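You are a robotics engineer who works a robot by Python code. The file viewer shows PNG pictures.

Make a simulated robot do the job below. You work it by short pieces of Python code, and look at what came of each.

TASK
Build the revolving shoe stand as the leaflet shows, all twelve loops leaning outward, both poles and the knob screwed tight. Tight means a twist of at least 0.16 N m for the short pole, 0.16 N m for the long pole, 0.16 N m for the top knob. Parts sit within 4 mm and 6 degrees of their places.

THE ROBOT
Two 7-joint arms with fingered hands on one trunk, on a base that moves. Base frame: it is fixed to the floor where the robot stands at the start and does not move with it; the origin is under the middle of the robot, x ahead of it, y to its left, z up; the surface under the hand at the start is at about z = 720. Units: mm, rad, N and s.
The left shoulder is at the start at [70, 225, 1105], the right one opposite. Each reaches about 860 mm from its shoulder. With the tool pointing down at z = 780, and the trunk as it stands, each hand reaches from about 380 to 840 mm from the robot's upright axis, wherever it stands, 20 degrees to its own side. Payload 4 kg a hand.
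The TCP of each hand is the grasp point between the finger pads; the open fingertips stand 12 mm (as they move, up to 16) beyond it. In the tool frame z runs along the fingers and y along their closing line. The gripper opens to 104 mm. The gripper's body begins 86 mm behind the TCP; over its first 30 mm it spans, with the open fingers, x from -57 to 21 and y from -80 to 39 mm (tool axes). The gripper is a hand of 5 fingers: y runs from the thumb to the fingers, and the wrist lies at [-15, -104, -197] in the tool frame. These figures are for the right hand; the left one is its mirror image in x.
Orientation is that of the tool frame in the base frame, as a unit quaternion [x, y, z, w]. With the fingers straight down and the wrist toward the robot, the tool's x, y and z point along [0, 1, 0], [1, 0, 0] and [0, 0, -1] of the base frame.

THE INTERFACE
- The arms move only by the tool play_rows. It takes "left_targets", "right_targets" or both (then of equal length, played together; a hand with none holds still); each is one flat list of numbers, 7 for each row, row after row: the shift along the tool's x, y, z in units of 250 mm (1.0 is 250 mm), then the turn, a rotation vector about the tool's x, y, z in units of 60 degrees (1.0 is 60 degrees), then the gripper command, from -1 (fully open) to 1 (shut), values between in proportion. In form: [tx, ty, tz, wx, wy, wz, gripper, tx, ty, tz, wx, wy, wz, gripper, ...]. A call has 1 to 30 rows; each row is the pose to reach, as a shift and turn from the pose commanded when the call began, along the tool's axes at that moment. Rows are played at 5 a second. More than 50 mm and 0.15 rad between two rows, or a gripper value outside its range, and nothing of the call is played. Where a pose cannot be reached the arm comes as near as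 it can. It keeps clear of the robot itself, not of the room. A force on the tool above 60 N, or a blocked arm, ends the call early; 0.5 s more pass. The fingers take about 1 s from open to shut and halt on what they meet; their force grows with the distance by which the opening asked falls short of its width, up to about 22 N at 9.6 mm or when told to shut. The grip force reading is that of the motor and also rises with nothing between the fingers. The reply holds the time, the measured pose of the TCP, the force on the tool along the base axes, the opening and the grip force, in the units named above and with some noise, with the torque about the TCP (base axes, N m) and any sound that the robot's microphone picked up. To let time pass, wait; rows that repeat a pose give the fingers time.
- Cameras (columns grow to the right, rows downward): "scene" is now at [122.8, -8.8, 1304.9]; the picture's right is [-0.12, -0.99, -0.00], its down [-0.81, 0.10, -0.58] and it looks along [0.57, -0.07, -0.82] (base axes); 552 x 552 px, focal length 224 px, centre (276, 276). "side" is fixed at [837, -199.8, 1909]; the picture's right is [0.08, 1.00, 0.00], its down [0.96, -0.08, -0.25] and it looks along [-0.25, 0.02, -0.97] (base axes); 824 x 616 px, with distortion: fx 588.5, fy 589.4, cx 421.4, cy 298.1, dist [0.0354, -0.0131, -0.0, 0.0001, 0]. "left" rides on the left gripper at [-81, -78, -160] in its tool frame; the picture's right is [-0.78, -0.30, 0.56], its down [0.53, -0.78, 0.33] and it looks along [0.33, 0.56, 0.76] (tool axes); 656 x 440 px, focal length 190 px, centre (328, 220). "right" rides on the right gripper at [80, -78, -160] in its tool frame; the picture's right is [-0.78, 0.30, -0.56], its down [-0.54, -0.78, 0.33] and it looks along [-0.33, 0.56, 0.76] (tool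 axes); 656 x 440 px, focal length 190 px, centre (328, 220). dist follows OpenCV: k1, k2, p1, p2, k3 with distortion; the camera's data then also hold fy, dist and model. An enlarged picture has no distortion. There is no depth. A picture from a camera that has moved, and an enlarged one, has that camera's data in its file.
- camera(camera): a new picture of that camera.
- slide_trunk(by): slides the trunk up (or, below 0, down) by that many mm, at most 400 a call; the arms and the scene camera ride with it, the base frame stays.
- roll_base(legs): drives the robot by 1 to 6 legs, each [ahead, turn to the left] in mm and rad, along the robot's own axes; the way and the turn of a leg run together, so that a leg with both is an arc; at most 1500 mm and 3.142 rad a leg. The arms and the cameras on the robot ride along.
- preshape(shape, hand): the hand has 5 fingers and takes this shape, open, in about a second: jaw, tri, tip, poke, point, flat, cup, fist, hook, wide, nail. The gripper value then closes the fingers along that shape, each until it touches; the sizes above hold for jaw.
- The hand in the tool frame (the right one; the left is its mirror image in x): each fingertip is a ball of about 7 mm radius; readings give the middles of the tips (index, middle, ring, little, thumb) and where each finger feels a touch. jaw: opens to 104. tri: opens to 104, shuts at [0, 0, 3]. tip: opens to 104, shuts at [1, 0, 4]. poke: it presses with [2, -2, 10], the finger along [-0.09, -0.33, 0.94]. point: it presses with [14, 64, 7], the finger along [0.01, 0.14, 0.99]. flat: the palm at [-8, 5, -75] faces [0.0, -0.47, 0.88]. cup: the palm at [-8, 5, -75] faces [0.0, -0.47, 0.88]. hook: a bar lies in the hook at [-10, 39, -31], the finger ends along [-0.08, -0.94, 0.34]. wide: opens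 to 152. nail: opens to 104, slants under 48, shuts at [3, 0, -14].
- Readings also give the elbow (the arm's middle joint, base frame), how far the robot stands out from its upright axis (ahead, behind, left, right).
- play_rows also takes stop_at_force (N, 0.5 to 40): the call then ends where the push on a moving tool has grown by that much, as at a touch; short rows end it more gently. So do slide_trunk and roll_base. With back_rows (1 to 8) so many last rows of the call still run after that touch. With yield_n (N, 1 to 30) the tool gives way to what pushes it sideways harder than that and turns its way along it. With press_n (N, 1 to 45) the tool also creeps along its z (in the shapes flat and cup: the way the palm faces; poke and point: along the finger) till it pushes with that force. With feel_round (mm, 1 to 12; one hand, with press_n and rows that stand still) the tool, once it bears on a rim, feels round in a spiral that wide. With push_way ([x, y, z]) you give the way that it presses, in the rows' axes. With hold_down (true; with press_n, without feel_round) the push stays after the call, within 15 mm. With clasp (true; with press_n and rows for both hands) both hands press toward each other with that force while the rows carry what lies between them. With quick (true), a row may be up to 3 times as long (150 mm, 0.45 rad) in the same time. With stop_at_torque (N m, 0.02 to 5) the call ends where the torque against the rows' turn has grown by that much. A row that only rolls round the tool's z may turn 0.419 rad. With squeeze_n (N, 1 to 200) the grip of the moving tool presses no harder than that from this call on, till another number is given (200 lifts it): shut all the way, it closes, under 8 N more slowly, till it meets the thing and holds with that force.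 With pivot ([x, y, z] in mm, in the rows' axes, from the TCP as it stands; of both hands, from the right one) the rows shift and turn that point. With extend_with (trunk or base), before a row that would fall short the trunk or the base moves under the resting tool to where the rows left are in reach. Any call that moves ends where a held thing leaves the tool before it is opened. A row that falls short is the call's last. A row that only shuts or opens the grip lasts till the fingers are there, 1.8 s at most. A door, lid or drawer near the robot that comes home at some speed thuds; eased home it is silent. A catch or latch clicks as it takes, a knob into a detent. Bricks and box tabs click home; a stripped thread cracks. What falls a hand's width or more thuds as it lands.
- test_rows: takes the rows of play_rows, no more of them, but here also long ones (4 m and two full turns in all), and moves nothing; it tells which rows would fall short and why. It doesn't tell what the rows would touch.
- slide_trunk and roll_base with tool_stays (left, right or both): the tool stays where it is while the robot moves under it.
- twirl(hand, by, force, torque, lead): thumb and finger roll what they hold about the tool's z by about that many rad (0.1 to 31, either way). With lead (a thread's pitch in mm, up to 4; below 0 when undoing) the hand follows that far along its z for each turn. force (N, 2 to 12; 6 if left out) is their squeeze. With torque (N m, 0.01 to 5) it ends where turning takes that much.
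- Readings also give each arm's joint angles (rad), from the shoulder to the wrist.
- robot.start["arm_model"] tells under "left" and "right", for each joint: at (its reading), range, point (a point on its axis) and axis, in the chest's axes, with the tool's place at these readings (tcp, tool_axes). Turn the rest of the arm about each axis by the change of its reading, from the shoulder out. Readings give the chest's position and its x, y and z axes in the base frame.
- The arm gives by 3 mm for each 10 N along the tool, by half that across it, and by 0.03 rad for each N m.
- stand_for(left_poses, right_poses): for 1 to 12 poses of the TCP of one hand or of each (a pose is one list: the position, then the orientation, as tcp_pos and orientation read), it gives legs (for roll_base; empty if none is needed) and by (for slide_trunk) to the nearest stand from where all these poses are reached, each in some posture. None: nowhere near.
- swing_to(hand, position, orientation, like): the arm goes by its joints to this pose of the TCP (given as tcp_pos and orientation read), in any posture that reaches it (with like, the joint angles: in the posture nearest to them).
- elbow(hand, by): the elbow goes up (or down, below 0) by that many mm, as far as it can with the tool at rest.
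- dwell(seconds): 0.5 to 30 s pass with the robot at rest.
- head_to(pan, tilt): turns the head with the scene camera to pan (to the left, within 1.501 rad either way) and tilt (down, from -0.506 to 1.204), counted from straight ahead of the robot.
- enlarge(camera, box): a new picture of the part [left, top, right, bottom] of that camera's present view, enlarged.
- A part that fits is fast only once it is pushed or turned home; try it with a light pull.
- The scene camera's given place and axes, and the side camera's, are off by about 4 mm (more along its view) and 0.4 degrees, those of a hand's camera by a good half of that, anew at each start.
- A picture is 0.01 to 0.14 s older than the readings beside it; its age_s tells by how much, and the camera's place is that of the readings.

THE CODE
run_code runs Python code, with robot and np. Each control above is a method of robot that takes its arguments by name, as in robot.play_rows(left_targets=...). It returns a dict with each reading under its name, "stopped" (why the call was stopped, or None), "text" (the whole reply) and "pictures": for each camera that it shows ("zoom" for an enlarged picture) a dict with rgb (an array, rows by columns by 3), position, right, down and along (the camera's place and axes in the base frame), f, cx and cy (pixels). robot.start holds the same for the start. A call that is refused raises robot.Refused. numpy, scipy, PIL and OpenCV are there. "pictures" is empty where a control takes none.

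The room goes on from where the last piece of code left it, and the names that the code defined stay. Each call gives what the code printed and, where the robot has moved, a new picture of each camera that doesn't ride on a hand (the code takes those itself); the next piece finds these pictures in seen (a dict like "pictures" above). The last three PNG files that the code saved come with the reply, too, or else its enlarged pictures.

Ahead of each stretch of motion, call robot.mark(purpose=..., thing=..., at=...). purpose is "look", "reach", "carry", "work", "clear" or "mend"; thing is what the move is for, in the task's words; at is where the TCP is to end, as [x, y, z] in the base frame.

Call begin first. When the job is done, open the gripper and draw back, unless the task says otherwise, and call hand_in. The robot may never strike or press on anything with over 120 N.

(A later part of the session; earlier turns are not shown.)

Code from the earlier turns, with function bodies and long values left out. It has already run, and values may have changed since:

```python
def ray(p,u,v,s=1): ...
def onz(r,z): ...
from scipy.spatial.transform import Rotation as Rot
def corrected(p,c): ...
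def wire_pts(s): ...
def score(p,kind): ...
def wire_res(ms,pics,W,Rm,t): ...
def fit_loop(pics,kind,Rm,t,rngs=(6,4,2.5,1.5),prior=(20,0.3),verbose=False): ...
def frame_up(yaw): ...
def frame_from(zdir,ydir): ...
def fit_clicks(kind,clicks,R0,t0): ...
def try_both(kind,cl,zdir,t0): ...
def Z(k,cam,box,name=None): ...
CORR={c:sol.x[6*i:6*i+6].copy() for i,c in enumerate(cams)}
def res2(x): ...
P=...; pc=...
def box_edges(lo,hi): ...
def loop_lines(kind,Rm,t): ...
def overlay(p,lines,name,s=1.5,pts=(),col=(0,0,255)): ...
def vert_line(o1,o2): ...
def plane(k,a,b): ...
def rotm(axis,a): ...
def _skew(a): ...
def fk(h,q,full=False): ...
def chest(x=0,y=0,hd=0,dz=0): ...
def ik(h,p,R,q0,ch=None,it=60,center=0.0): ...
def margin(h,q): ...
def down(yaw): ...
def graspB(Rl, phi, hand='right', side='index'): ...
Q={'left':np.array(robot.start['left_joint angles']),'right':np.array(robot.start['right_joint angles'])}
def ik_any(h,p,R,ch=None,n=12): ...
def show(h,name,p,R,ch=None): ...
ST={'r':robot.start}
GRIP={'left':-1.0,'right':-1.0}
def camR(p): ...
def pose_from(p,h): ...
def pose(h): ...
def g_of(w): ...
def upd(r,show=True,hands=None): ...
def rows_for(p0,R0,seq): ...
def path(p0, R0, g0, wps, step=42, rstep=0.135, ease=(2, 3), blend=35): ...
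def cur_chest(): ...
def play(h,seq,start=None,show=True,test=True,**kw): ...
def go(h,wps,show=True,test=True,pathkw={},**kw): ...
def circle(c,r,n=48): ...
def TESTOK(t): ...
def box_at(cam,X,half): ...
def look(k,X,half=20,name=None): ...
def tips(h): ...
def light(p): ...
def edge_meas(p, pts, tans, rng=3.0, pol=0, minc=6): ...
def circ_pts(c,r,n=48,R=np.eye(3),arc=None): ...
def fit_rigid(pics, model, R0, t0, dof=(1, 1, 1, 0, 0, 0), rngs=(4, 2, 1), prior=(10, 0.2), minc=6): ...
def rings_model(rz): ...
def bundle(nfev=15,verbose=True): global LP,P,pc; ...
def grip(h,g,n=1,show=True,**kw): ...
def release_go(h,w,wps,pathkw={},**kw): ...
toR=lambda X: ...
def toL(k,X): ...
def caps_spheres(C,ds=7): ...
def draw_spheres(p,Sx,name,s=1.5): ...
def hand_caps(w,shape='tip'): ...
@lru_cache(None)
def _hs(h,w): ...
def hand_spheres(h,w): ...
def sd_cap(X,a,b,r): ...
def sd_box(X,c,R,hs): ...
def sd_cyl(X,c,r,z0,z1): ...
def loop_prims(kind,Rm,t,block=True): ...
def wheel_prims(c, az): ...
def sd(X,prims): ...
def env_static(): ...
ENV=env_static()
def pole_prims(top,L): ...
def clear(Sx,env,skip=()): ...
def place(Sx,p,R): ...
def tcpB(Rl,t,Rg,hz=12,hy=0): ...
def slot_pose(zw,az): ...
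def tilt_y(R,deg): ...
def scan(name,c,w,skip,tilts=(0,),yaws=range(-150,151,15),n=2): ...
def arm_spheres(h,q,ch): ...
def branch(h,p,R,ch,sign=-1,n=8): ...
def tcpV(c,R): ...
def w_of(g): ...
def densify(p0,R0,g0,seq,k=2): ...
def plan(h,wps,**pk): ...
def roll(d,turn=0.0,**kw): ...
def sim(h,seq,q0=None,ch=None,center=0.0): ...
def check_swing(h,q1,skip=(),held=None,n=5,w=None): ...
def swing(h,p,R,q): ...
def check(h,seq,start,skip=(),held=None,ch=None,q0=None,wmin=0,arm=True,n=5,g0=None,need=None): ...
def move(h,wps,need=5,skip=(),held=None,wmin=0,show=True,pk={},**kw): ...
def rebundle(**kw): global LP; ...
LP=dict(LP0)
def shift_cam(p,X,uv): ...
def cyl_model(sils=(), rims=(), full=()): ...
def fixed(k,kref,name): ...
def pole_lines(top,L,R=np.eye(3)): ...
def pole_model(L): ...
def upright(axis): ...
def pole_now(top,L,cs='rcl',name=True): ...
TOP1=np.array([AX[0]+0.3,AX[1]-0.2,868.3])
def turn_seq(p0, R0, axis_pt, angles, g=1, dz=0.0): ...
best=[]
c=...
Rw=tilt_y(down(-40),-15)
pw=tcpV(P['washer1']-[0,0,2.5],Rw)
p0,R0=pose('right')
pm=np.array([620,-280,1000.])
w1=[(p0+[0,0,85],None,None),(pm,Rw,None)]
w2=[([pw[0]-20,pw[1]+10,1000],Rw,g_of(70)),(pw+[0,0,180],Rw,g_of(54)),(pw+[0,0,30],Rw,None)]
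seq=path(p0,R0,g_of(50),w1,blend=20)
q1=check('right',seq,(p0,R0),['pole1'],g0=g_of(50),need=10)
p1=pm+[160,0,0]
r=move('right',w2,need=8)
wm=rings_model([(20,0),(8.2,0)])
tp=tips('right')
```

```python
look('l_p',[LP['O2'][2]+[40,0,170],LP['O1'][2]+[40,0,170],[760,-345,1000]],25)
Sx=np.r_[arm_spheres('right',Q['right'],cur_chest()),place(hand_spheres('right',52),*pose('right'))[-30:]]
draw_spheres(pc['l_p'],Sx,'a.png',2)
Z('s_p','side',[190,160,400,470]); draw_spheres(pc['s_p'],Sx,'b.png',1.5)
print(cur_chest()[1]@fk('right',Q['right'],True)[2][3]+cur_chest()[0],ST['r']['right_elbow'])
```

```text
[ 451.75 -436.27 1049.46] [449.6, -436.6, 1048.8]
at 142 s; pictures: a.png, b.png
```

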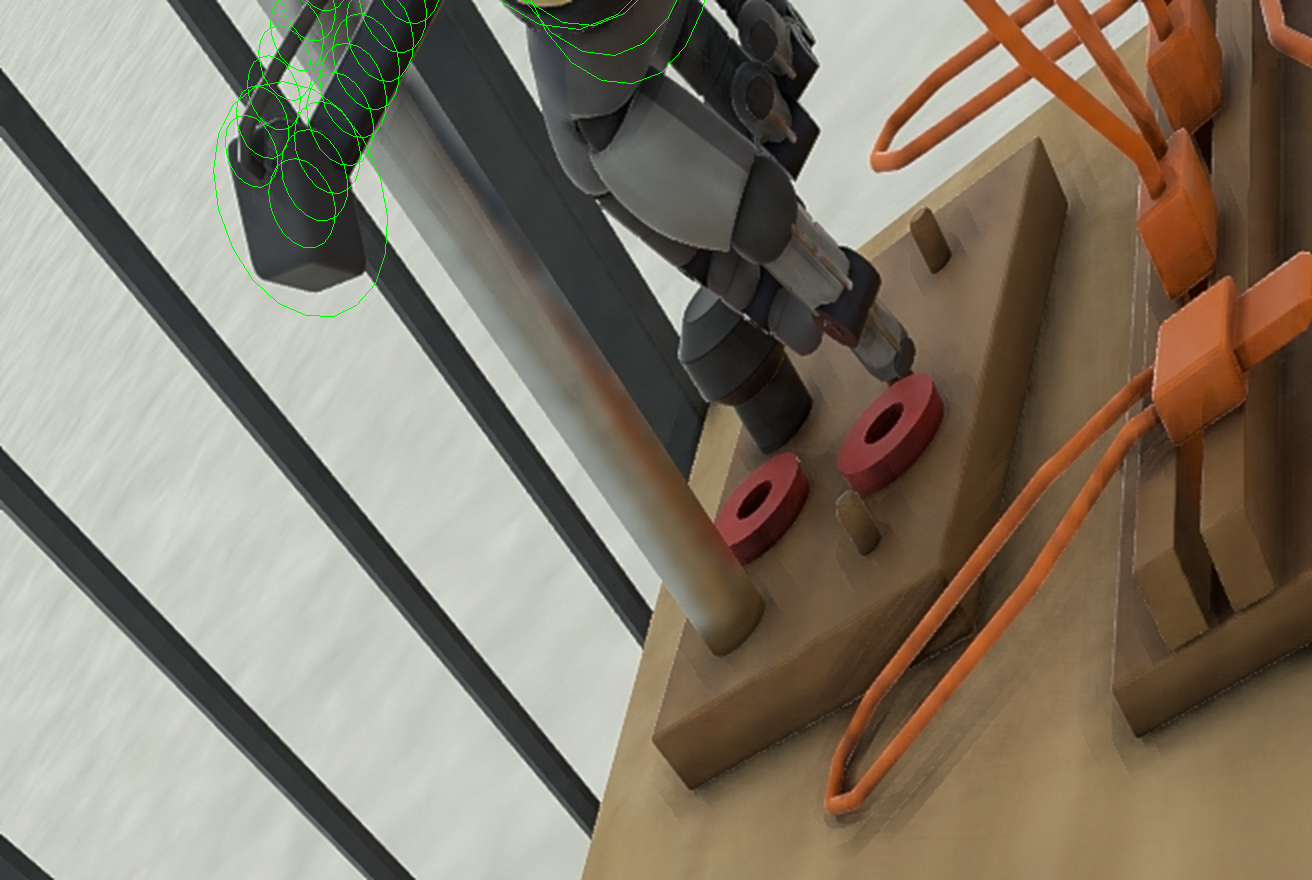

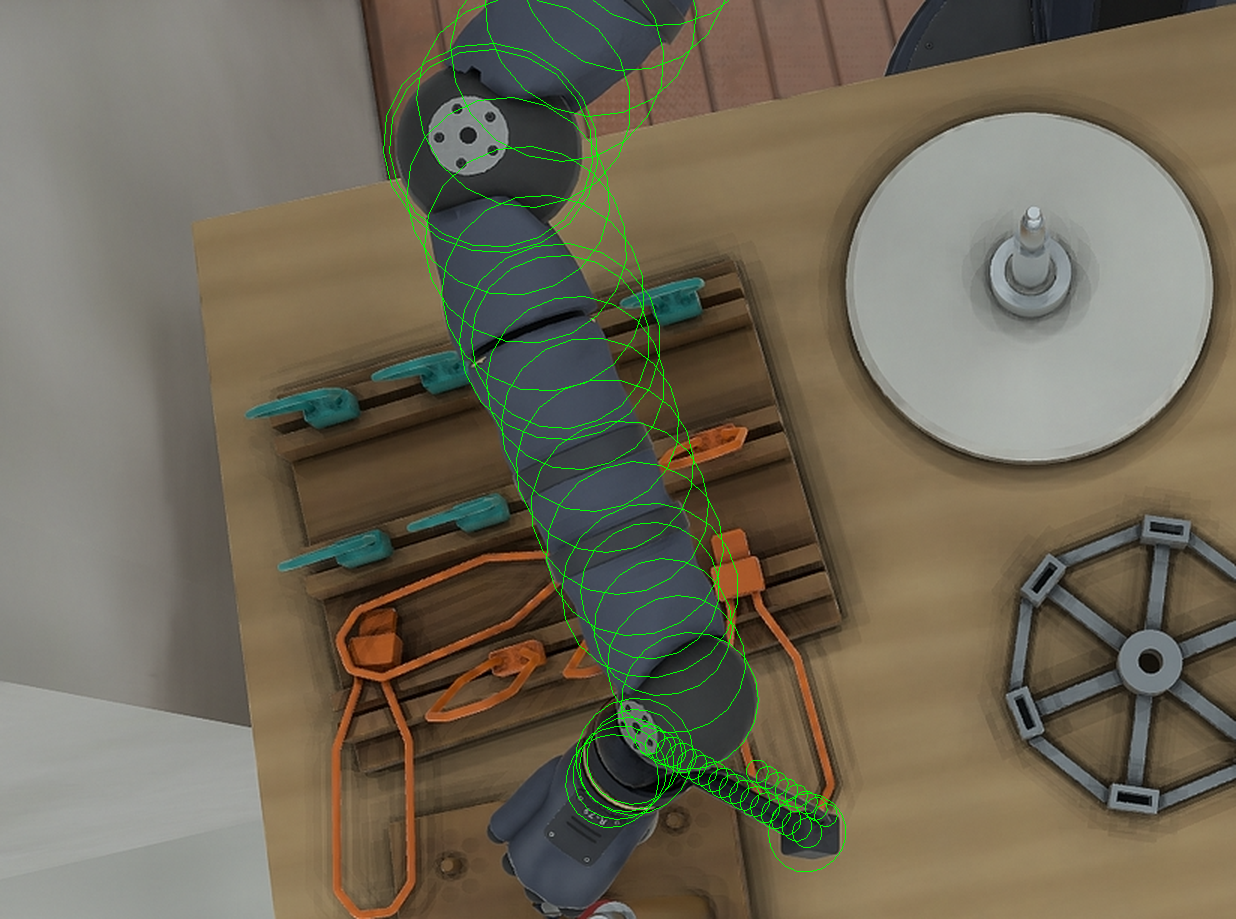

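```python
wc=np.array([797.9,-452.7,751.0]); Rw=tilt_y(down(-42),-17); pw=tcpV(wc-[0,0,4],Rw)-Rw@[-0.5,0,0]
p0,R0=pose('right')
seq=[(p0+(pw+[0,0,20]-p0)*0.5,R0@Rot.from_rotvec(Rot.from_matrix(R0.T@Rw).as_rotvec()/2).as_matrix(),g_of(54))]+[(pw+[0,0,z],Rw,g_of(54)) for z in(20,14,9,5,2,0)]
check('right',seq,(p0,R0),['board'],need=5)
r=play('right',seq,(p0,R0),stop_at_force=2.5); print(pose('right')[0]-pw)
r=grip('right',1,squeeze_n=8)
look('r_p',[wc],45,'a.png'); look('l_p',[wc],18,'b.png');
```

```text
7 rows; ik err 0.0 margin 0.73 j 6 | ['arm-O2:3.8@6', 'hand-pegs:9.0@3', 'arm-O1:12.0@6', 'hand-O2:15.9@0', 'hand-knob:17.4@3'] q [ 1.31  0.7  -1.62  0.99  0.78 -1.24  1.17]
Traceback (most recent call last):
  File "code53", line 5, in <module>
    check('right',seq,(p0,R0),['board'],need=5)
    ~~~~~^^^^^^^^^^^^^^^^^^^^^^^^^^^^^^^^^^^^^^
  File "code42", line 13, in check
    if need is not None and (srt[0][1][0]<need or es.max()>2): raise RuntimeError('too close')
                                                               ^^^^^^^^^^^^^^^^^^^^^^^^^^^^^^^
RuntimeError: too close
at 142 s; pictures: none, as the robot has not moved
```

```python
upd(robot.elbow(hand='right',by=55),False); print(ST['r']['right_elbow'],Q['right'])
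p0,R0=pose('right'); check('right',seq,(p0,R0),['board'],need=5)
r=play('right',seq,(p0,R0),stop_at_force=2.5); print(pose('right')[0]-pw)
r=grip('right',1,squeeze_n=8)
look('r_p',[wc],45,'a.png'); look('l_p',[wc],18,'b.png');
```

```text
[466.6, -428.4, 1104.2] [ 1.58  0.71 -2.06  1.08  1.05 -1.11  1.27]
7 rows; ik err 0.0 margin 0.49 j 3 | ['hand-pegs:9.0@3', 'arm-O2:10.6@6', 'hand-O2:16.3@0', 'hand-knob:17.4@3', 'hand-long:18.6@1'] q [ 1.5   0.64 -2.07  0.97  1.06 -1.09  1.29]
t 145.0 stopped: stopped in row 7 (right hand): the force on the tool changed by as much as was asked; the commanded pose now lies on the row's line, as far along as the tool got
   right_tcp_pos: [799.9, -449.9, 756.9]
   right_contact_force: [-0.4, -0.4, 0.9]
   right_wrist_torque: [-0.04, -0.04, 0.02]
   right_width: 53.6
   right_finger_force: 0.2
   right_fingertips: [[0.0, 34.1, 4.0], [-9.6, -4.1, -46.6], [-24.8, -7.1, -55.5], [-36.3, -8.2, -62.0], [0.1, -34.8, 3.3]]
   right_touch: [[2.5, 36.6, 12.7], -, -, -, -]
   right_joint angles: [1.508, 0.653, -2.053, 0.988, 1.047, -1.112, 1.281]
   right joints allow a turn about the tool's z of: [0.698, -1.396]
   stopped in row 7 (right hand): the force on the tool changed by as much as was asked; the commanded pose now lies on the row's line, as far along as the tool got
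[1.7  0.99 5.93]
t 146.1 stopped: None
   right_tcp_pos: [798.3, -450.5, 756.9]
   right_contact_force: [0.2, -0.2, 1.7]
   right_mean force: [0.34, 0.13, 1.22]
   right_wrist_torque: [-0.05, -0.06, 0.0]
   right_width: 34.2
   right_finger_force: 2.3
   right_fingertips: [[0.1, 24.0, 4.2], [-9.6, -4.1, -46.6], [-24.8, -7.1, -55.5], [-36.3, -8.2, -62.0], [1.0, -26.0, 2.7]]
   right_touch: [[1.8, 23.0, 10.7], -, -, -, [-0.3, -19.2, 5.3]]
   right_joint angles: [1.51, 0.656, -2.053, 0.995, 1.044, -1.114, 1.285]
   right joints allow a turn about the tool's z of: [0.698, -1.396]
at 146 s; pictures: scene, side, a.png, b.png
```

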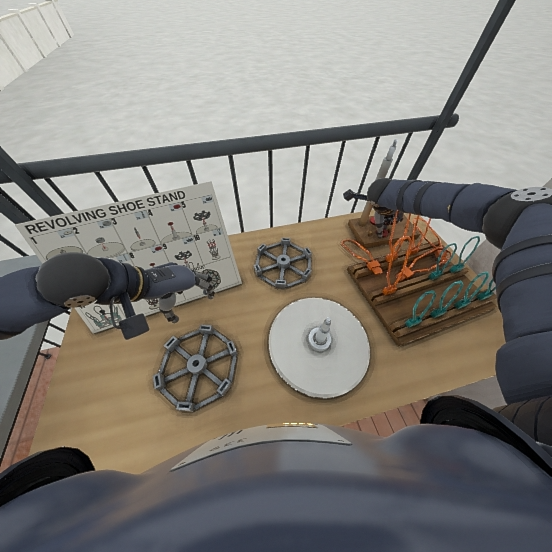

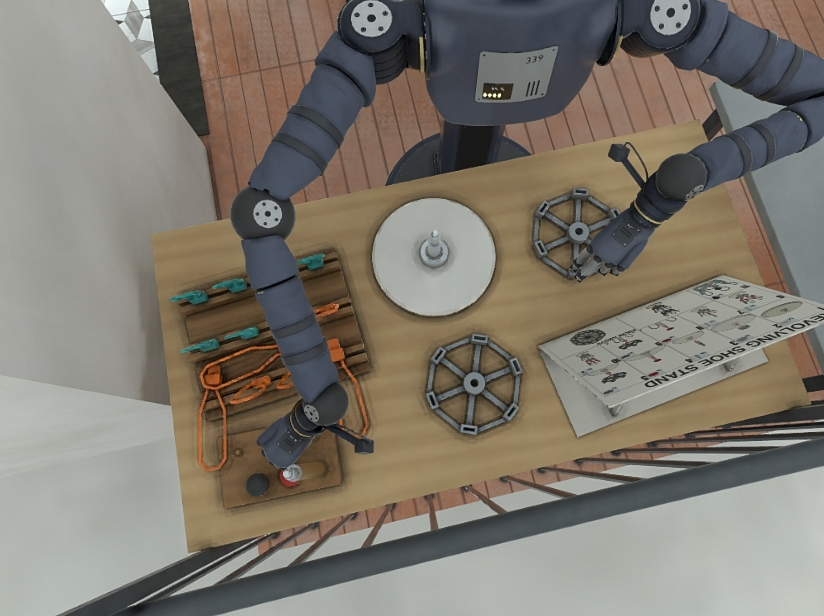

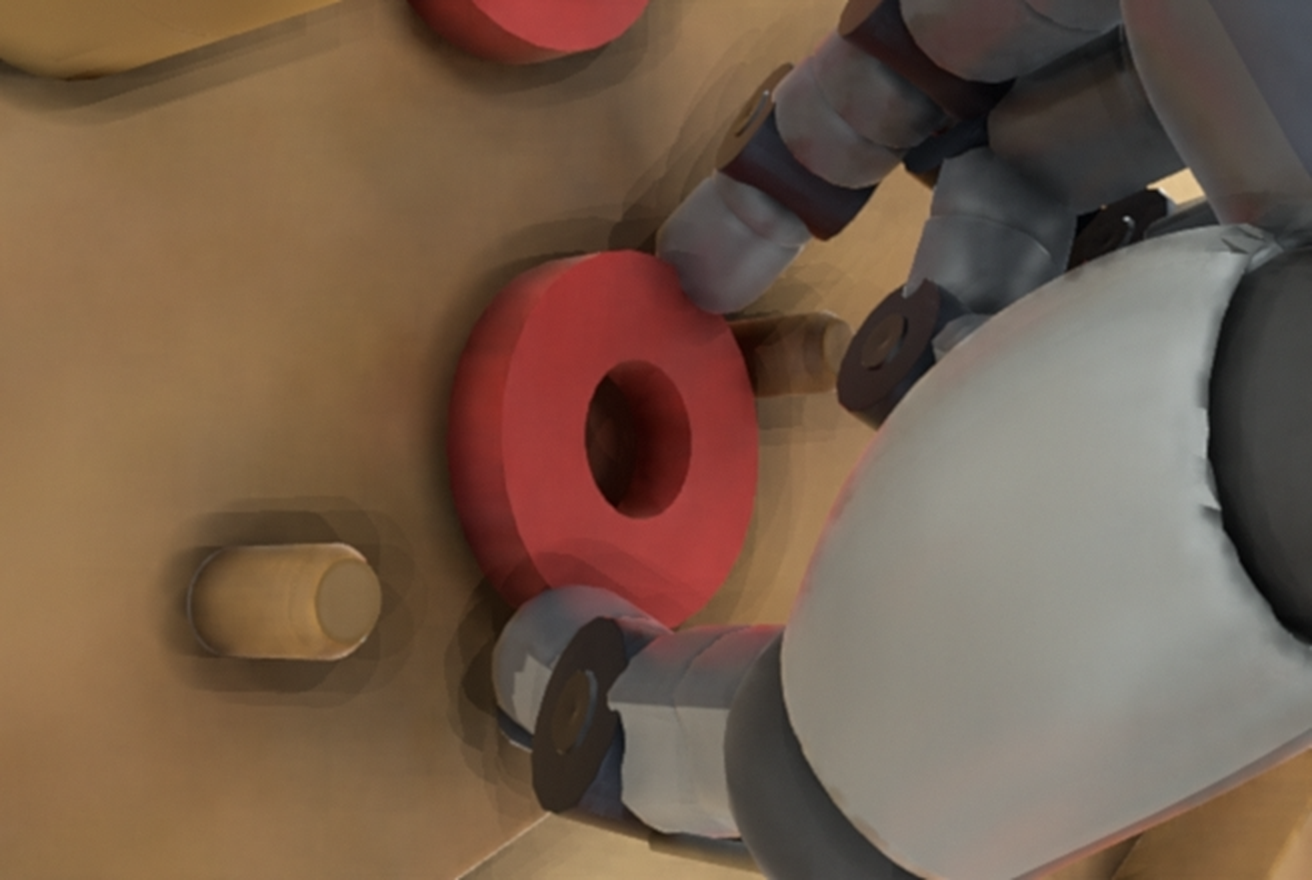

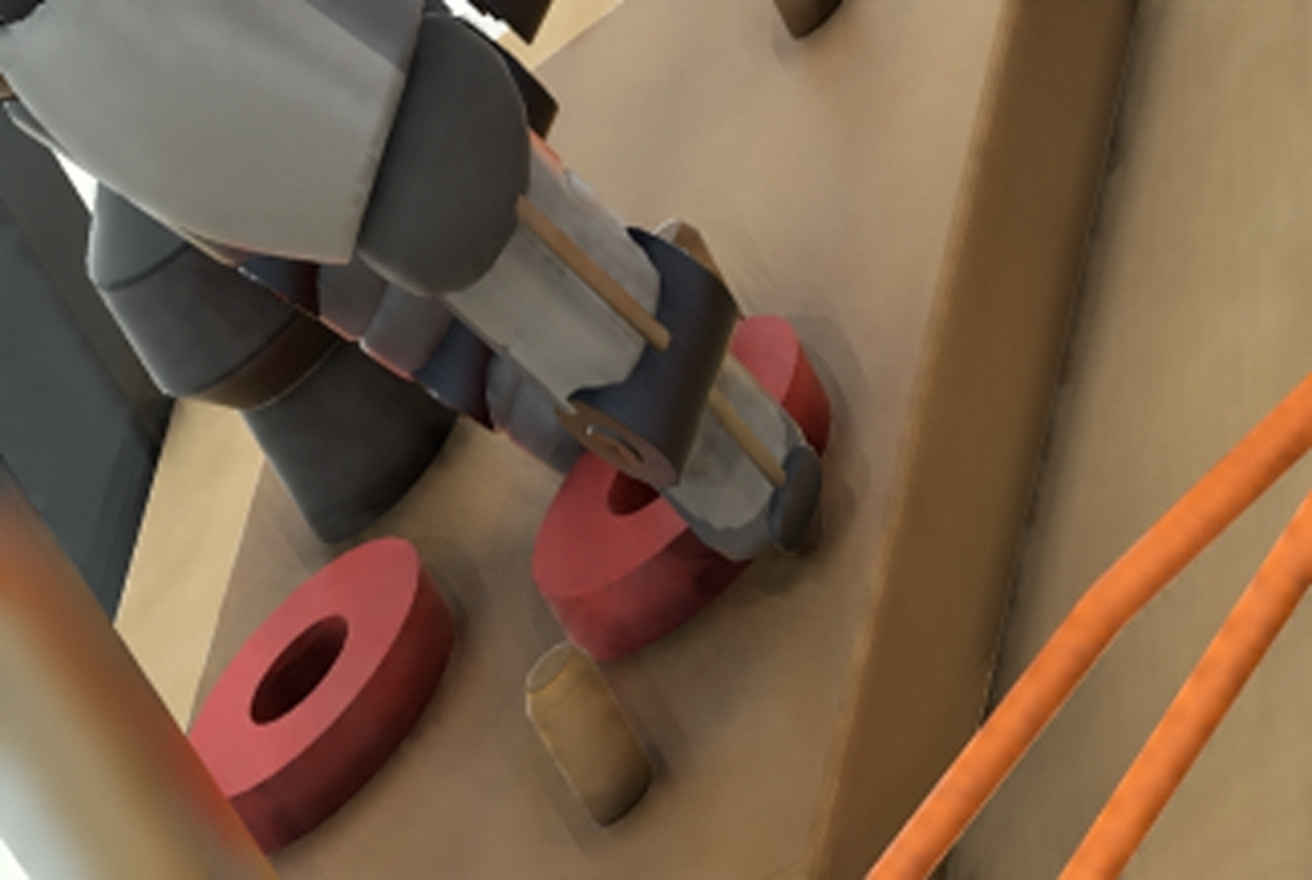

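```python
pR,RR=pose('right')
wm=cyl_model(full=[(20,0),(8.2,0)],rims=[(20,-9)])
for F in ([pc['r_p']],[pc['l_p']],[pc['r_p'],pc['l_p']]):
    Ro,to,info=fit_rigid(F,wm,np.eye(3),wc,dof=(1,1,1,1,1,0),rngs=(4,2,1)); print(to,Ro[:,2],RR.T@(to-pR),info)
print(tips('right')[[0,4]],pR)
r=upd(robot.dwell(seconds=0.5),True,['right'])
```

```text
[ 798.5  -451.5   750.33] [0.   0.01 1.  ] [0.65 0.32 5.31] {'n': [59], 'inl': 0.86, 'med': 0.08}
[ 801.64 -456.3   747.78] [-0. -0.  1.] [-0.04  5.86  8.19] {'n': [48], 'inl': 0.67, 'med': 0.09}
[ 798.51 -451.78  750.01] [0.01 0.01 1.  ] [0.54 0.51 5.68] {'n': [60, 50], 'inl': 0.77, 'med': 0.13}
[[ 816.   -467.46  751.55]
 [ 779.63 -433.12  752.74]] [ 798.88 -450.61  755.61]
t 146.7 stopped: None
   right_tcp_pos: [798.1, -450.3, 756.8]
   right_contact_force: [-0.1, 0.1, 1.0]
   right_mean force: [0.3, -0.3, 1.28]
   right_wrist_torque: [0.02, 0.0, 0.01]
   right_width: 34.2
   right_finger_force: 7.3
   right_fingertips: [[1.1, 21.9, 4.3], [-9.2, -4.2, -49.7], [-25.7, -6.1, -58.1], [-36.1, -7.4, -64.3], [-0.2, -24.8, 2.9]]
   right_touch: [[1.1, 17.0, 5.6], -, -, -, [0.1, -19.8, 5.4]]
   right_joint angles: [1.51, 0.654, -2.053, 0.995, 1.045, -1.114, 1.283]
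at 147 s; pictures: scene, side
```

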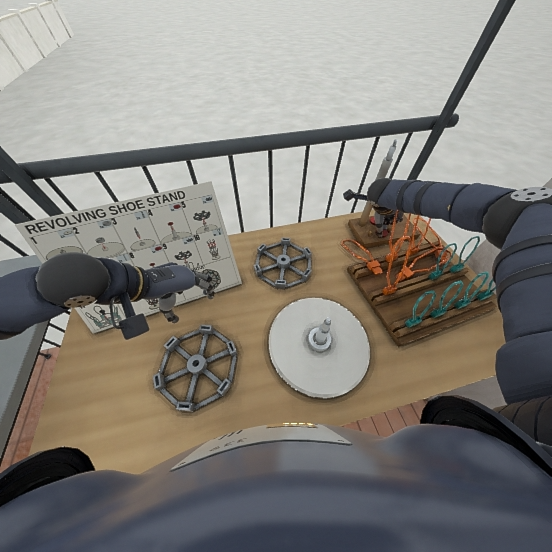

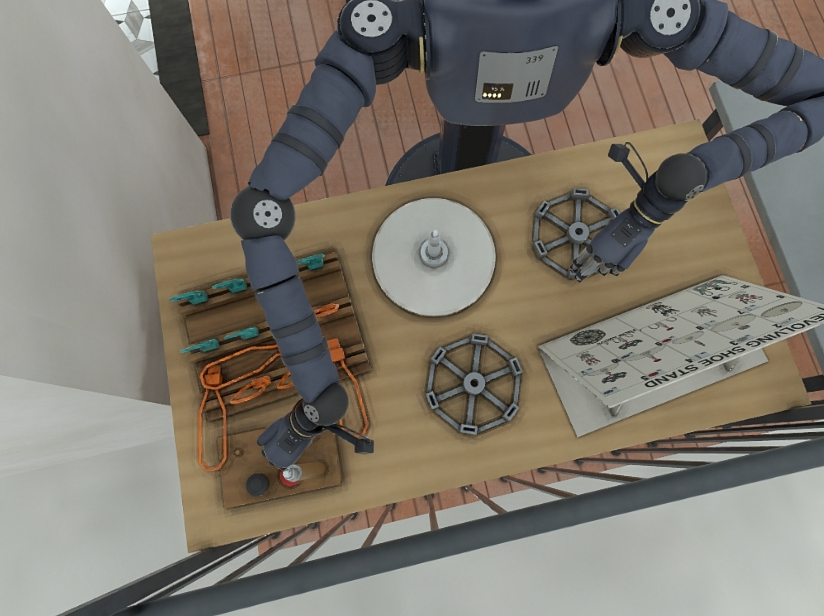

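```python
p0,R0=pose('right')
r=upd(robot.play_rows(right_targets=[0,0,0,0,0,0,g_of(44)]*3,press_n=4,push_way=[float(x) for x in R0.T@[0,0,-1]]),True,['right'])
r=upd(robot.play_rows(right_targets=[0,0,0,0,0,0,1]*5,press_n=3,squeeze_n=8,push_way=[float(x) for x in R0.T@[0,0,-1]]),True,['right']); GRIP['right']=1
pR,RR=pose('right'); look('r_p',[wc],45,'a.png')
Ro,to,info=fit_rigid([pc['r_p']],wm,np.eye(3),to,dof=(1,1,1,1,1,0),rngs=(4,2,1)); print(to,Ro[:,2],RR.T@(to-pR),info,pR-p0)
```

```text
t 148.4 stopped: None
   right_tcp_pos: [798.0, -450.4, 756.9]
   right_contact_force: [-1.5, 0.0, 1.6]
   right_mean force: [-0.5, 0.15, 1.45]
   right_wrist_torque: [-0.08, 0.0, 0.01]
   right_width: 42.2
   right_finger_force: 0.1
   right_fingertips: [[0.4, 27.3, 4.0], [-9.2, -4.2, -49.7], [-25.7, -6.1, -58.1], [-36.0, -7.9, -64.8], [-1.1, -30.1, 3.4]]
   right_touch: [[3.6, 29.5, 12.4], -, -, -, -]
   right_joint angles: [1.51, 0.656, -2.053, 0.995, 1.044, -1.114, 1.285]
   right joints allow a turn about the tool's z of: [0.698, -1.396]
t 150.8 stopped: None
   right_tcp_pos: [798.3, -450.6, 756.5]
   right_contact_force: [0.1, 0.1, 4.3]
   right_mean force: [-0.51, 0.5, 2.62]
   right_wrist_torque: [-0.03, -0.01, -0.01]
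   right_width: 33.6
   right_finger_force: 8.0
   right_fingertips: [[0.2, 22.6, 4.1], [-9.3, -2.8, -59.3], [-24.8, -5.6, -64.5], [-37.1, -6.4, -70.4], [-0.5, -24.7, 3.4]]
   right_touch: [[0.4, 19.5, 6.8], -, -, -, [-0.4, -18.7, 4.7]]
   right_joint angles: [1.508, 0.654, -2.051, 0.991, 1.044, -1.112, 1.283]
   right joints allow a turn about the tool's z of: [0.698, -1.396]
[ 798.99 -452.66  749.51] [0.   0.01 1.  ] [0.34 1.32 5.81] {'n': [63], 'inl': 0.86, 'med': 0.1} [ 0.24 -0.35 -0.26]
at 151 s; pictures: scene, side, a.png
```

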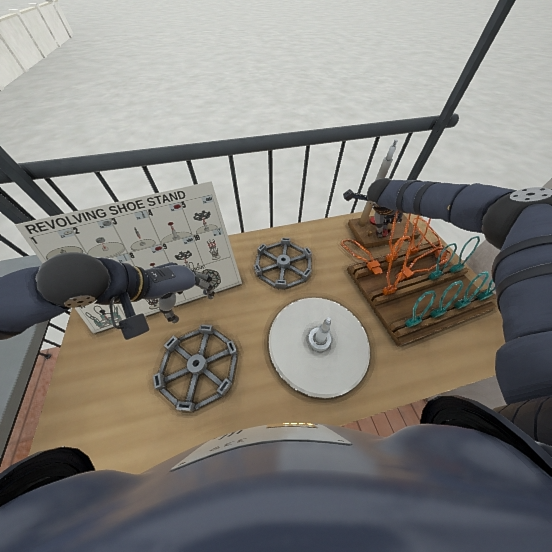

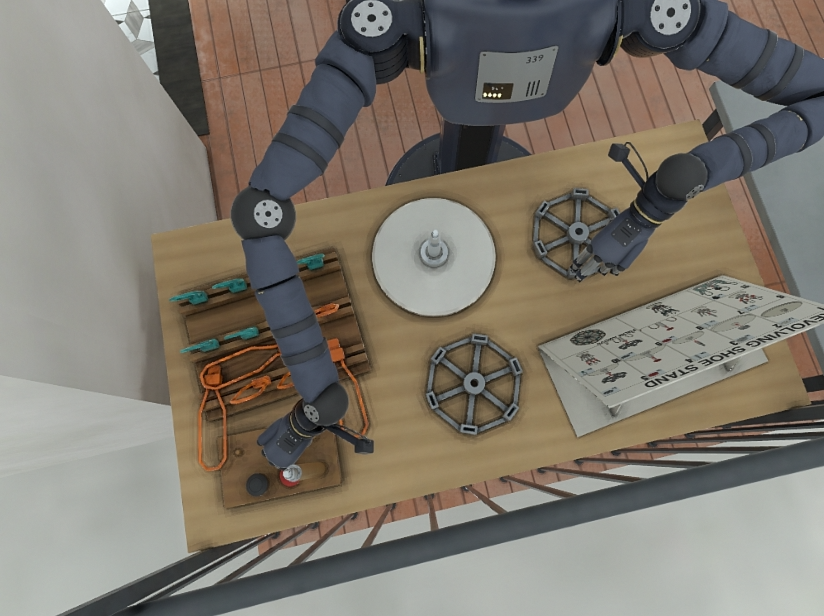

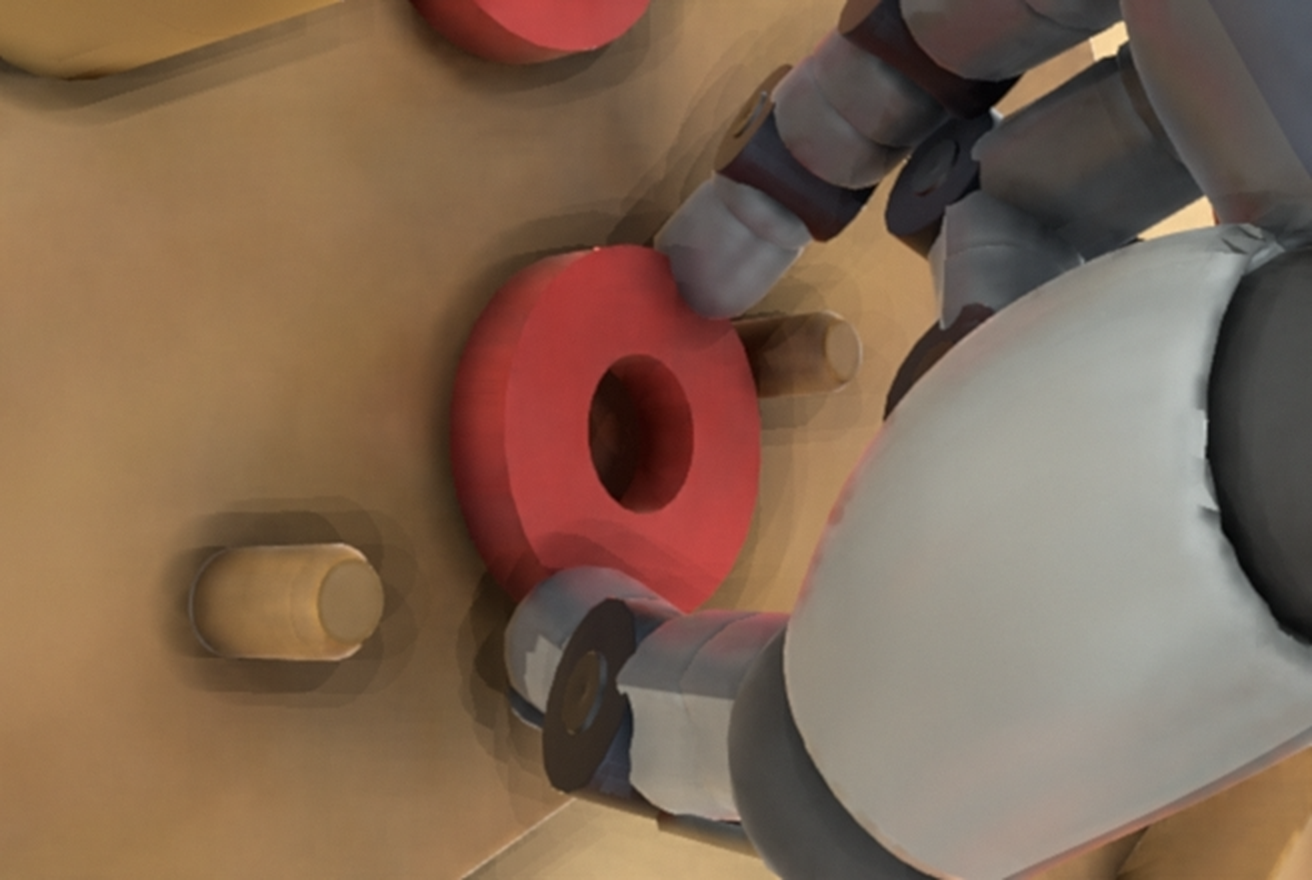

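```python
robot.mark(purpose='carry',thing='red washer',at=[443,-144,845])
p0,R0=pose('right'); off0=R0.T@(to-p0)
r=play('right',[(p0+[0,0,z],R0,1) for z in(3,8,14,18,20)],(p0,R0))
def washer_in_hand(guess,name='a.png'):
    pR,RR=pose('right'); c=pR+RR@guess; look('r_p',[c],45)
    Ro,to,info=fit_rigid([pc['r_p']],wm,np.eye(3),c,dof=(1,1,1,1,1,0),rngs=(4,2,1)); overlay(pc['r_p'],[(to+Ro@(a-to),to+Ro@(b-to)) for a,b in circle(to,20)+circle(to,8.2)],name,2)
    print(to,Ro[:,2],'in hand',RR.T@(to-pR),info); return Ro,to,RR.T@(to-pR)
Ro,to,off=washer_in_hand(off0)
```

```text
t 152.0 stopped: None
   right_tcp_pos: [798.6, -449.0, 773.2]
   right_contact_force: [0.7, -0.2, 0.3]
   right_wrist_torque: [0.0, -0.01, 0.03]
   right_width: 33.2
   right_finger_force: 7.7
   right_fingertips: [[0.2, 22.6, 4.1], [-8.6, -2.0, -59.4], [-24.6, -5.0, -65.2], [-37.1, -6.4, -70.4], [-0.8, -22.8, 3.4]]
   right_touch: [[0.8, 18.5, 5.1], -, -, -, [-0.1, -18.2, 5.5]]
   right_joint angles: [1.541, 0.674, -2.039, 1.026, 1.045, -1.145, 1.269]
   right joints allow a turn about the tool's z of: [0.698, -1.396]
[ 799.83 -453.95  767.89] [ 0.03 -0.01  1.  ] in hand [0.27 1.99 7.25] {'n': [62], 'inl': 0.92, 'med': 0.1}
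at 152 s; pictures: scene, side, a.png
```

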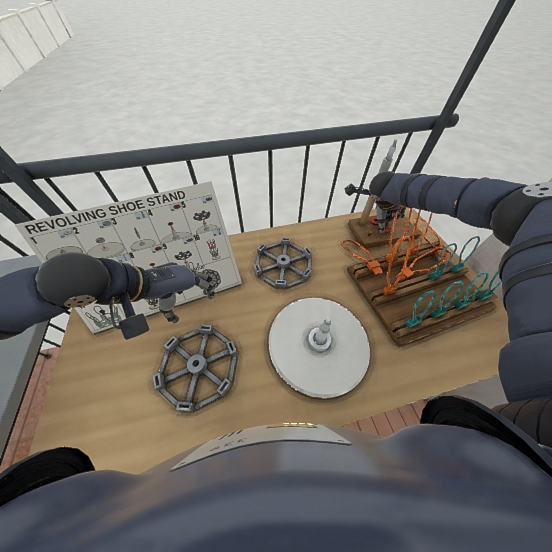

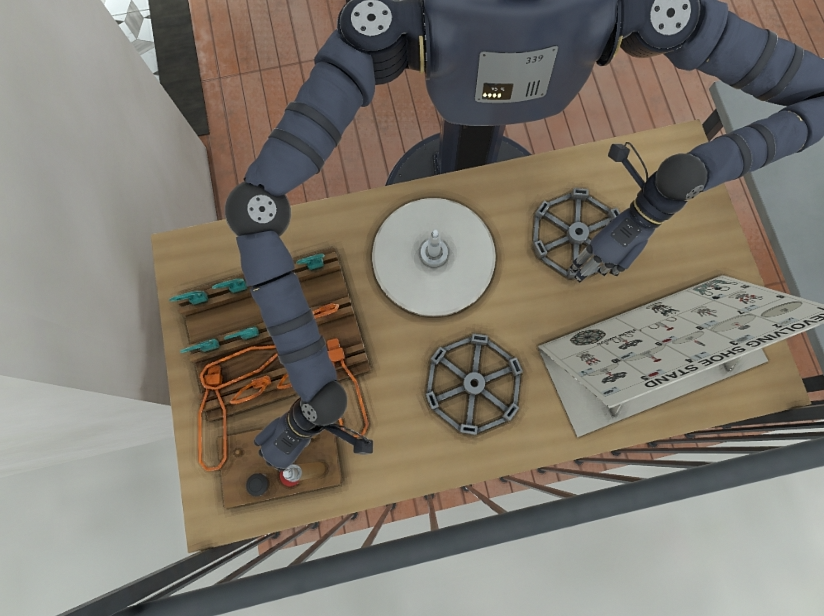

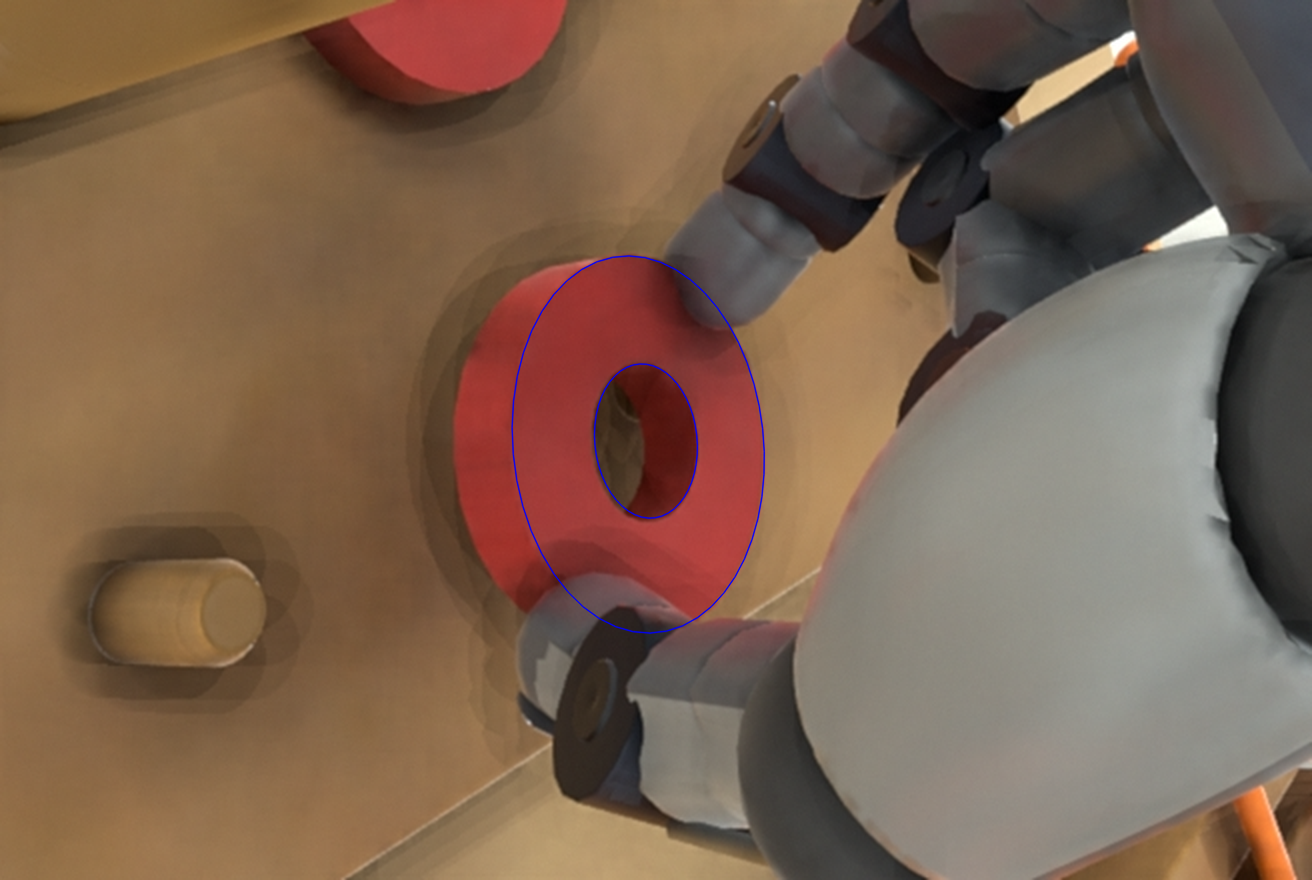

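```python
heldW=caps_spheres([(off+[12*np.cos(a),12*np.sin(a),5],off+[12*np.cos(a),12*np.sin(a),5],10) for a in np.arange(8)*np.pi/4])
p0,R0=pose('right'); Rp=rotm([0,0,1],np.radians(55))@R0; tgt=TOP1+[0,0,9+5]-Rp@off
w1=[(p0+[0,10,50],None,None),([775,-340,885],None,None),([660,-225,900],rotm([0,0,1],np.radians(20))@R0,None)]
w2=[(tgt+[0,0,15],Rp,None),(tgt,Rp,None)]
seq,s0=plan('right',w1,blend=20,step=36); q1=check('right',seq,s0,['board'],heldW,wmin=34,need=6,n=7)
p1=np.array([660-160,-225,900.]); check('right',path(p1,w1[-1][1],1,w2),(p1,w1[-1][1]),['pole1'],heldW,ch=chest(-28,0,0,0),q0=q1,wmin=34,need=5)
r=play('right',seq,s0,show=False); print(r['stopped'],r['right_width'],r.get('right_touch'))
roll(-160)
r=move('right',w2,held=heldW,wmin=34,skip=['pole1'],pk=dict(blend=10,step=30))
pR,RR=pose('right'); c=pR+RR@off
F=[look('r_p',[c,TOP1-[0,0,60]],30),look('c_p',[c,TOP1-[0,0,60]],10),look('l_p',[c,TOP1-[0,0,60]],16)]
for p,n in zip(F,'abc'): overlay(p,circle(c,20)+circle(c,8.2)+pole_lines(TOP1,110.5),n+'.png',2)
```

```text
13 rows; ik err 0.0 margin 0.41 j 6 | ['hand-long:-0.9@3', 'held-pegs:5.5@0', 'hand-pegs:15.2@0', 'hand-O2:23.0@0', 'hand-knob:26.5@0', 'arm-O2:31.6@0', 'held-long:31.8@3'] q [ 1.86  0.7  -1.97  1.98  1.06 -1.6   1.59]
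Traceback (most recent call last):
  File "code58", line 6, in <module>
    seq,s0=plan('right',w1,blend=20,step=36); q1=check('right',seq,s0,['board'],heldW,wmin=34,need=6,n=7)
                                                 ~~~~~^^^^^^^^^^^^^^^^^^^^^^^^^^^^^^^^^^^^^^^^^^^^^^^^^^^
  File "code42", line 13, in check
    if need is not None and (srt[0][1][0]<need or es.max()>2): raise RuntimeError('too close')
                                                               ^^^^^^^^^^^^^^^^^^^^^^^^^^^^^^^
RuntimeError: too close
at 152 s; pictures: none, as the robot has not moved
```

```python
Rm_=rotm([0,0,1],np.radians(20))@R0
for w in ([(p0+[0,0,60],None,None),(p0+[-25,35,130],None,None),([735,-320,930],None,None),([660,-225,910],Rm_,None)],
          [(p0+[0,0,40],None,None),(p0+[-20,30,90],None,None),([755,-340,880],None,None),([660,-225,900],Rm_,None)],
          [(p0+[0,0,140],None,None),(p0+[-30,30,195],None,None),([660,-225,930],Rm_,None)]):
    seq,s0=plan('right',w,blend=20,step=36); q1=check('right',seq,s0,['board'],heldW,wmin=34,n=5)
```

```text
14 rows; ik err 0.0 margin 0.39 j 6 | ['held-pegs:5.0@0', 'hand-pegs:14.9@0', 'hand-long:14.9@4', 'hand-O2:22.7@0', 'hand-knob:25.8@0'] q [ 1.88  0.7  -1.96  1.99  1.08 -1.61  1.57]
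13 rows; ik err 0.0 margin 0.4 j 6 | ['held-pegs:5.0@0', 'hand-long:13.3@3', 'hand-pegs:14.9@0', 'hand-O2:22.2@5', 'hand-knob:25.8@0'] q [ 1.86  0.7  -1.97  1.98  1.06 -1.6   1.59]
15 rows; ik err 0.0 margin 0.38 j 6 | ['held-pegs:5.4@0', 'hand-pegs:15.3@0', 'hand-long:17.5@0', 'held-O2:22.1@8', 'hand-O2:22.7@0'] q [ 1.92  0.71 -1.94  1.98  1.12 -1.63  1.55]
at 152 s; pictures: none, as the robot has not moved
```

```python
w1=[(p0+[0,0,40],None,None),(p0+[-20,30,90],None,None),([755,-340,880],None,None),([660,-225,900],Rm_,None)]
seq,s0=plan('right',w1,blend=20,step=36); q1=check('right',seq,s0,['board','pegs'],heldW,wmin=34,need=6)
p1=np.array([660-160,-225,900.]); check('right',path(p1,Rm_,1,w2),(p1,Rm_),['pole1'],heldW,ch=chest(-28,0,0,0),q0=q1,wmin=34,need=5)
r=play('right',seq,s0,show=False); print(r['stopped'],r['right_width'],r.get('right_touch'))
if r['right_width']>25:
    roll(-160)
    r=move('right',w2,held=heldW,wmin=34,skip=['pole1'],pk=dict(blend=10,step=30))
    pR,RR=pose('right'); c=pR+RR@off
    F=[look('r_p',[c,TOP1-[0,0,60]],30),look('c_p',[c,TOP1-[0,0,60]],10),look('l_p',[c,TOP1-[0,0,60]],16)]
    for p,n in zip(F,'abc'): overlay(p,circle(c,20)+circle(c,8.2)+pole_lines(TOP1,110.5),n+'.png',2)
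```

```text
13 rows; ik err 0.0 margin 0.4 j 6 | ['hand-long:13.3@3', 'hand-O2:22.2@5', 'hand-knob:25.8@0', 'arm-O2:31.3@0', 'held-table:35.1@0'] q [ 1.86  0.7  -1.97  1.98  1.06 -1.6   1.59]
8 rows; ik err 0.0 margin 0.24 j 4 | ['hand-O1:105.1@0', 'held-base:105.6@7', 'held-O1:110.9@0', 'held-T1:117.5@0', 'hand-base:119.3@7'] q [ 1.86  0.69 -1.97  2.28  0.9  -1.4   1.38]
stopped in row 10 (right hand): the held thing left the tool; the commanded pose is now the measured one 12.2 None
at 155 s; pictures: scene, side
```

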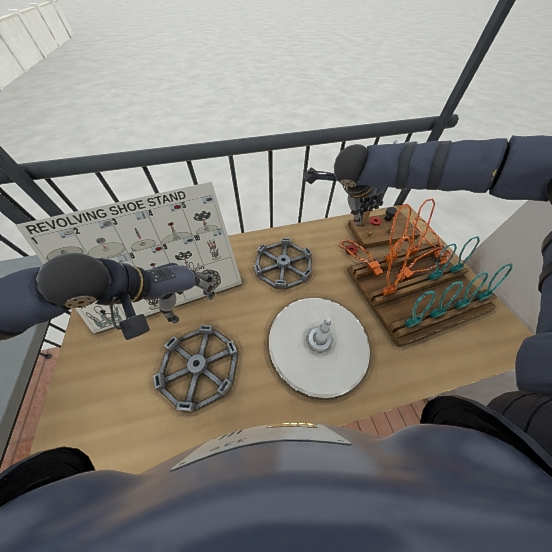

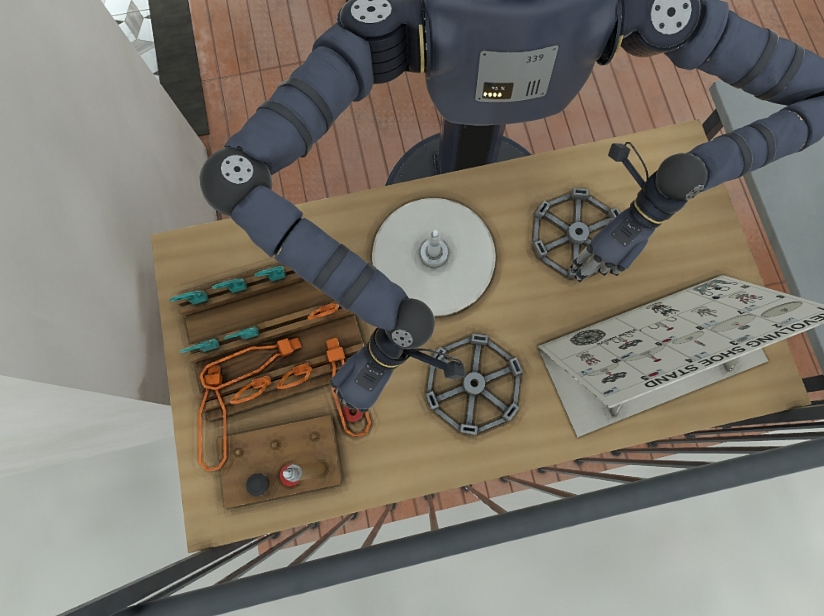

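```python
print(r['text'])
g=onz(ray(corrected(seen['side'],CORR['side']),353,413),729); print(g)
F=[look('r_p',[g,LP['L1'][2]],30),look('c_p',[g,LP['L1'][2]],10),look('l_p',[g,LP['L1'][2]],16),look('s_p',[g],40)]
Rl,t,info=fit_loop(F,'o',*LP['L1'][1:],rngs=(4,2,1.5)); print(t,t-LP['L1'][2],np.degrees(Rot.from_matrix(LP['L1'][1].T@Rl).as_rotvec()),info['n'],info['rms'])
Ro,to,info=fit_rigid([F[0],F[3]],wm,np.eye(3),g,dof=(1,1,1,1,1,0),rngs=(6,3,1)); print(to,Ro[:,2],info)
for p,n in zip([F[0],F[2],F[3]],'abc'): overlay(p,circle(to,20)+circle(to,8.2)+loop_lines('o',Rl,t),n+'.png',2 if n!='c' else 1.5)
```

```text
clock: 154.4
left_tcp_pos: [512.0, 151.1, 861.9]
left_orientation: [0.94, 0.342, 0.001, -0.002]
left_contact_force: [-0.1, -0.7, 0.0]
left_wrist_torque: [0.0, 0.04, 0.0]
left_width: 73.2
left_finger_force: 0.1
left_shape: tri
left_fingertips: [[-9.4, 43.4, 4.2], [8.2, 43.0, 5.2], [24.5, -7.2, -54.6], [36.7, -8.1, -62.4], [-0.2, -43.2, 3.2]]
left_joint angles: [1.026, 1.171, -1.183, 2.44, -2.035, 1.047, -2.742]
left_elbow: [330.1, 522.8, 1040.8]
right_tcp_pos: [722.6, -299.8, 885.6]
right_orientation: [0.876, 0.46, -0.131, 0.07]
right_contact_force: [0.5, 0.9, 0.6]
right_wrist_torque: [-0.03, 0.0, 0.01]
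right_width: 12.2
right_finger_force: 0.0
right_shape: tip
right_fingertips: [[-0.8, 13.4, 3.7], [-8.8, -4.2, -47.9], [-25.9, -6.7, -55.6], [-35.7, -7.9, -61.4], [0.4, -15.0, 2.5]]
right_joint angles: [1.806, 0.717, -1.991, 1.681, 1.059, -1.55, 1.513]
right_elbow: [457.8, -425.0, 1163.7]
right joints allow a turn about the tool's z of: [1.745, -2.793]
trunk travel left (down, up): [-603.0, 337.0]
robot x, y, heading: [135.8, 0.7, 0.0]
stands out: [645.0, 270.0, 588.0, 507.0]
chest position: [134.9, -1.1, 1108.2]
chest axes: [[1.0, 0.0019, -0.001], [-0.0019, 1.0, 0.0008], [0.001, -0.0008, 1.0]]
head pan, tilt: [-0.117, 0.955]
heard: thud
stopped in row 10 (right hand): the held thing left the tool; the commanded pose is now the measured one
[ 755.01 -331.47  729.  ]
[ 633.63 -357.83  765.81] [-0.5  -1.09 -1.76] [ 0.24 -2.34  0.3 ] [52, 56, 58, 33] 0.27
[ 751.71 -331.64  726.17] [0.04 0.02 1.  ] {'n': [62, 52], 'inl': 0.82, 'med': 0.14}
at 155 s; pictures: a.png, b.png, c.png
```

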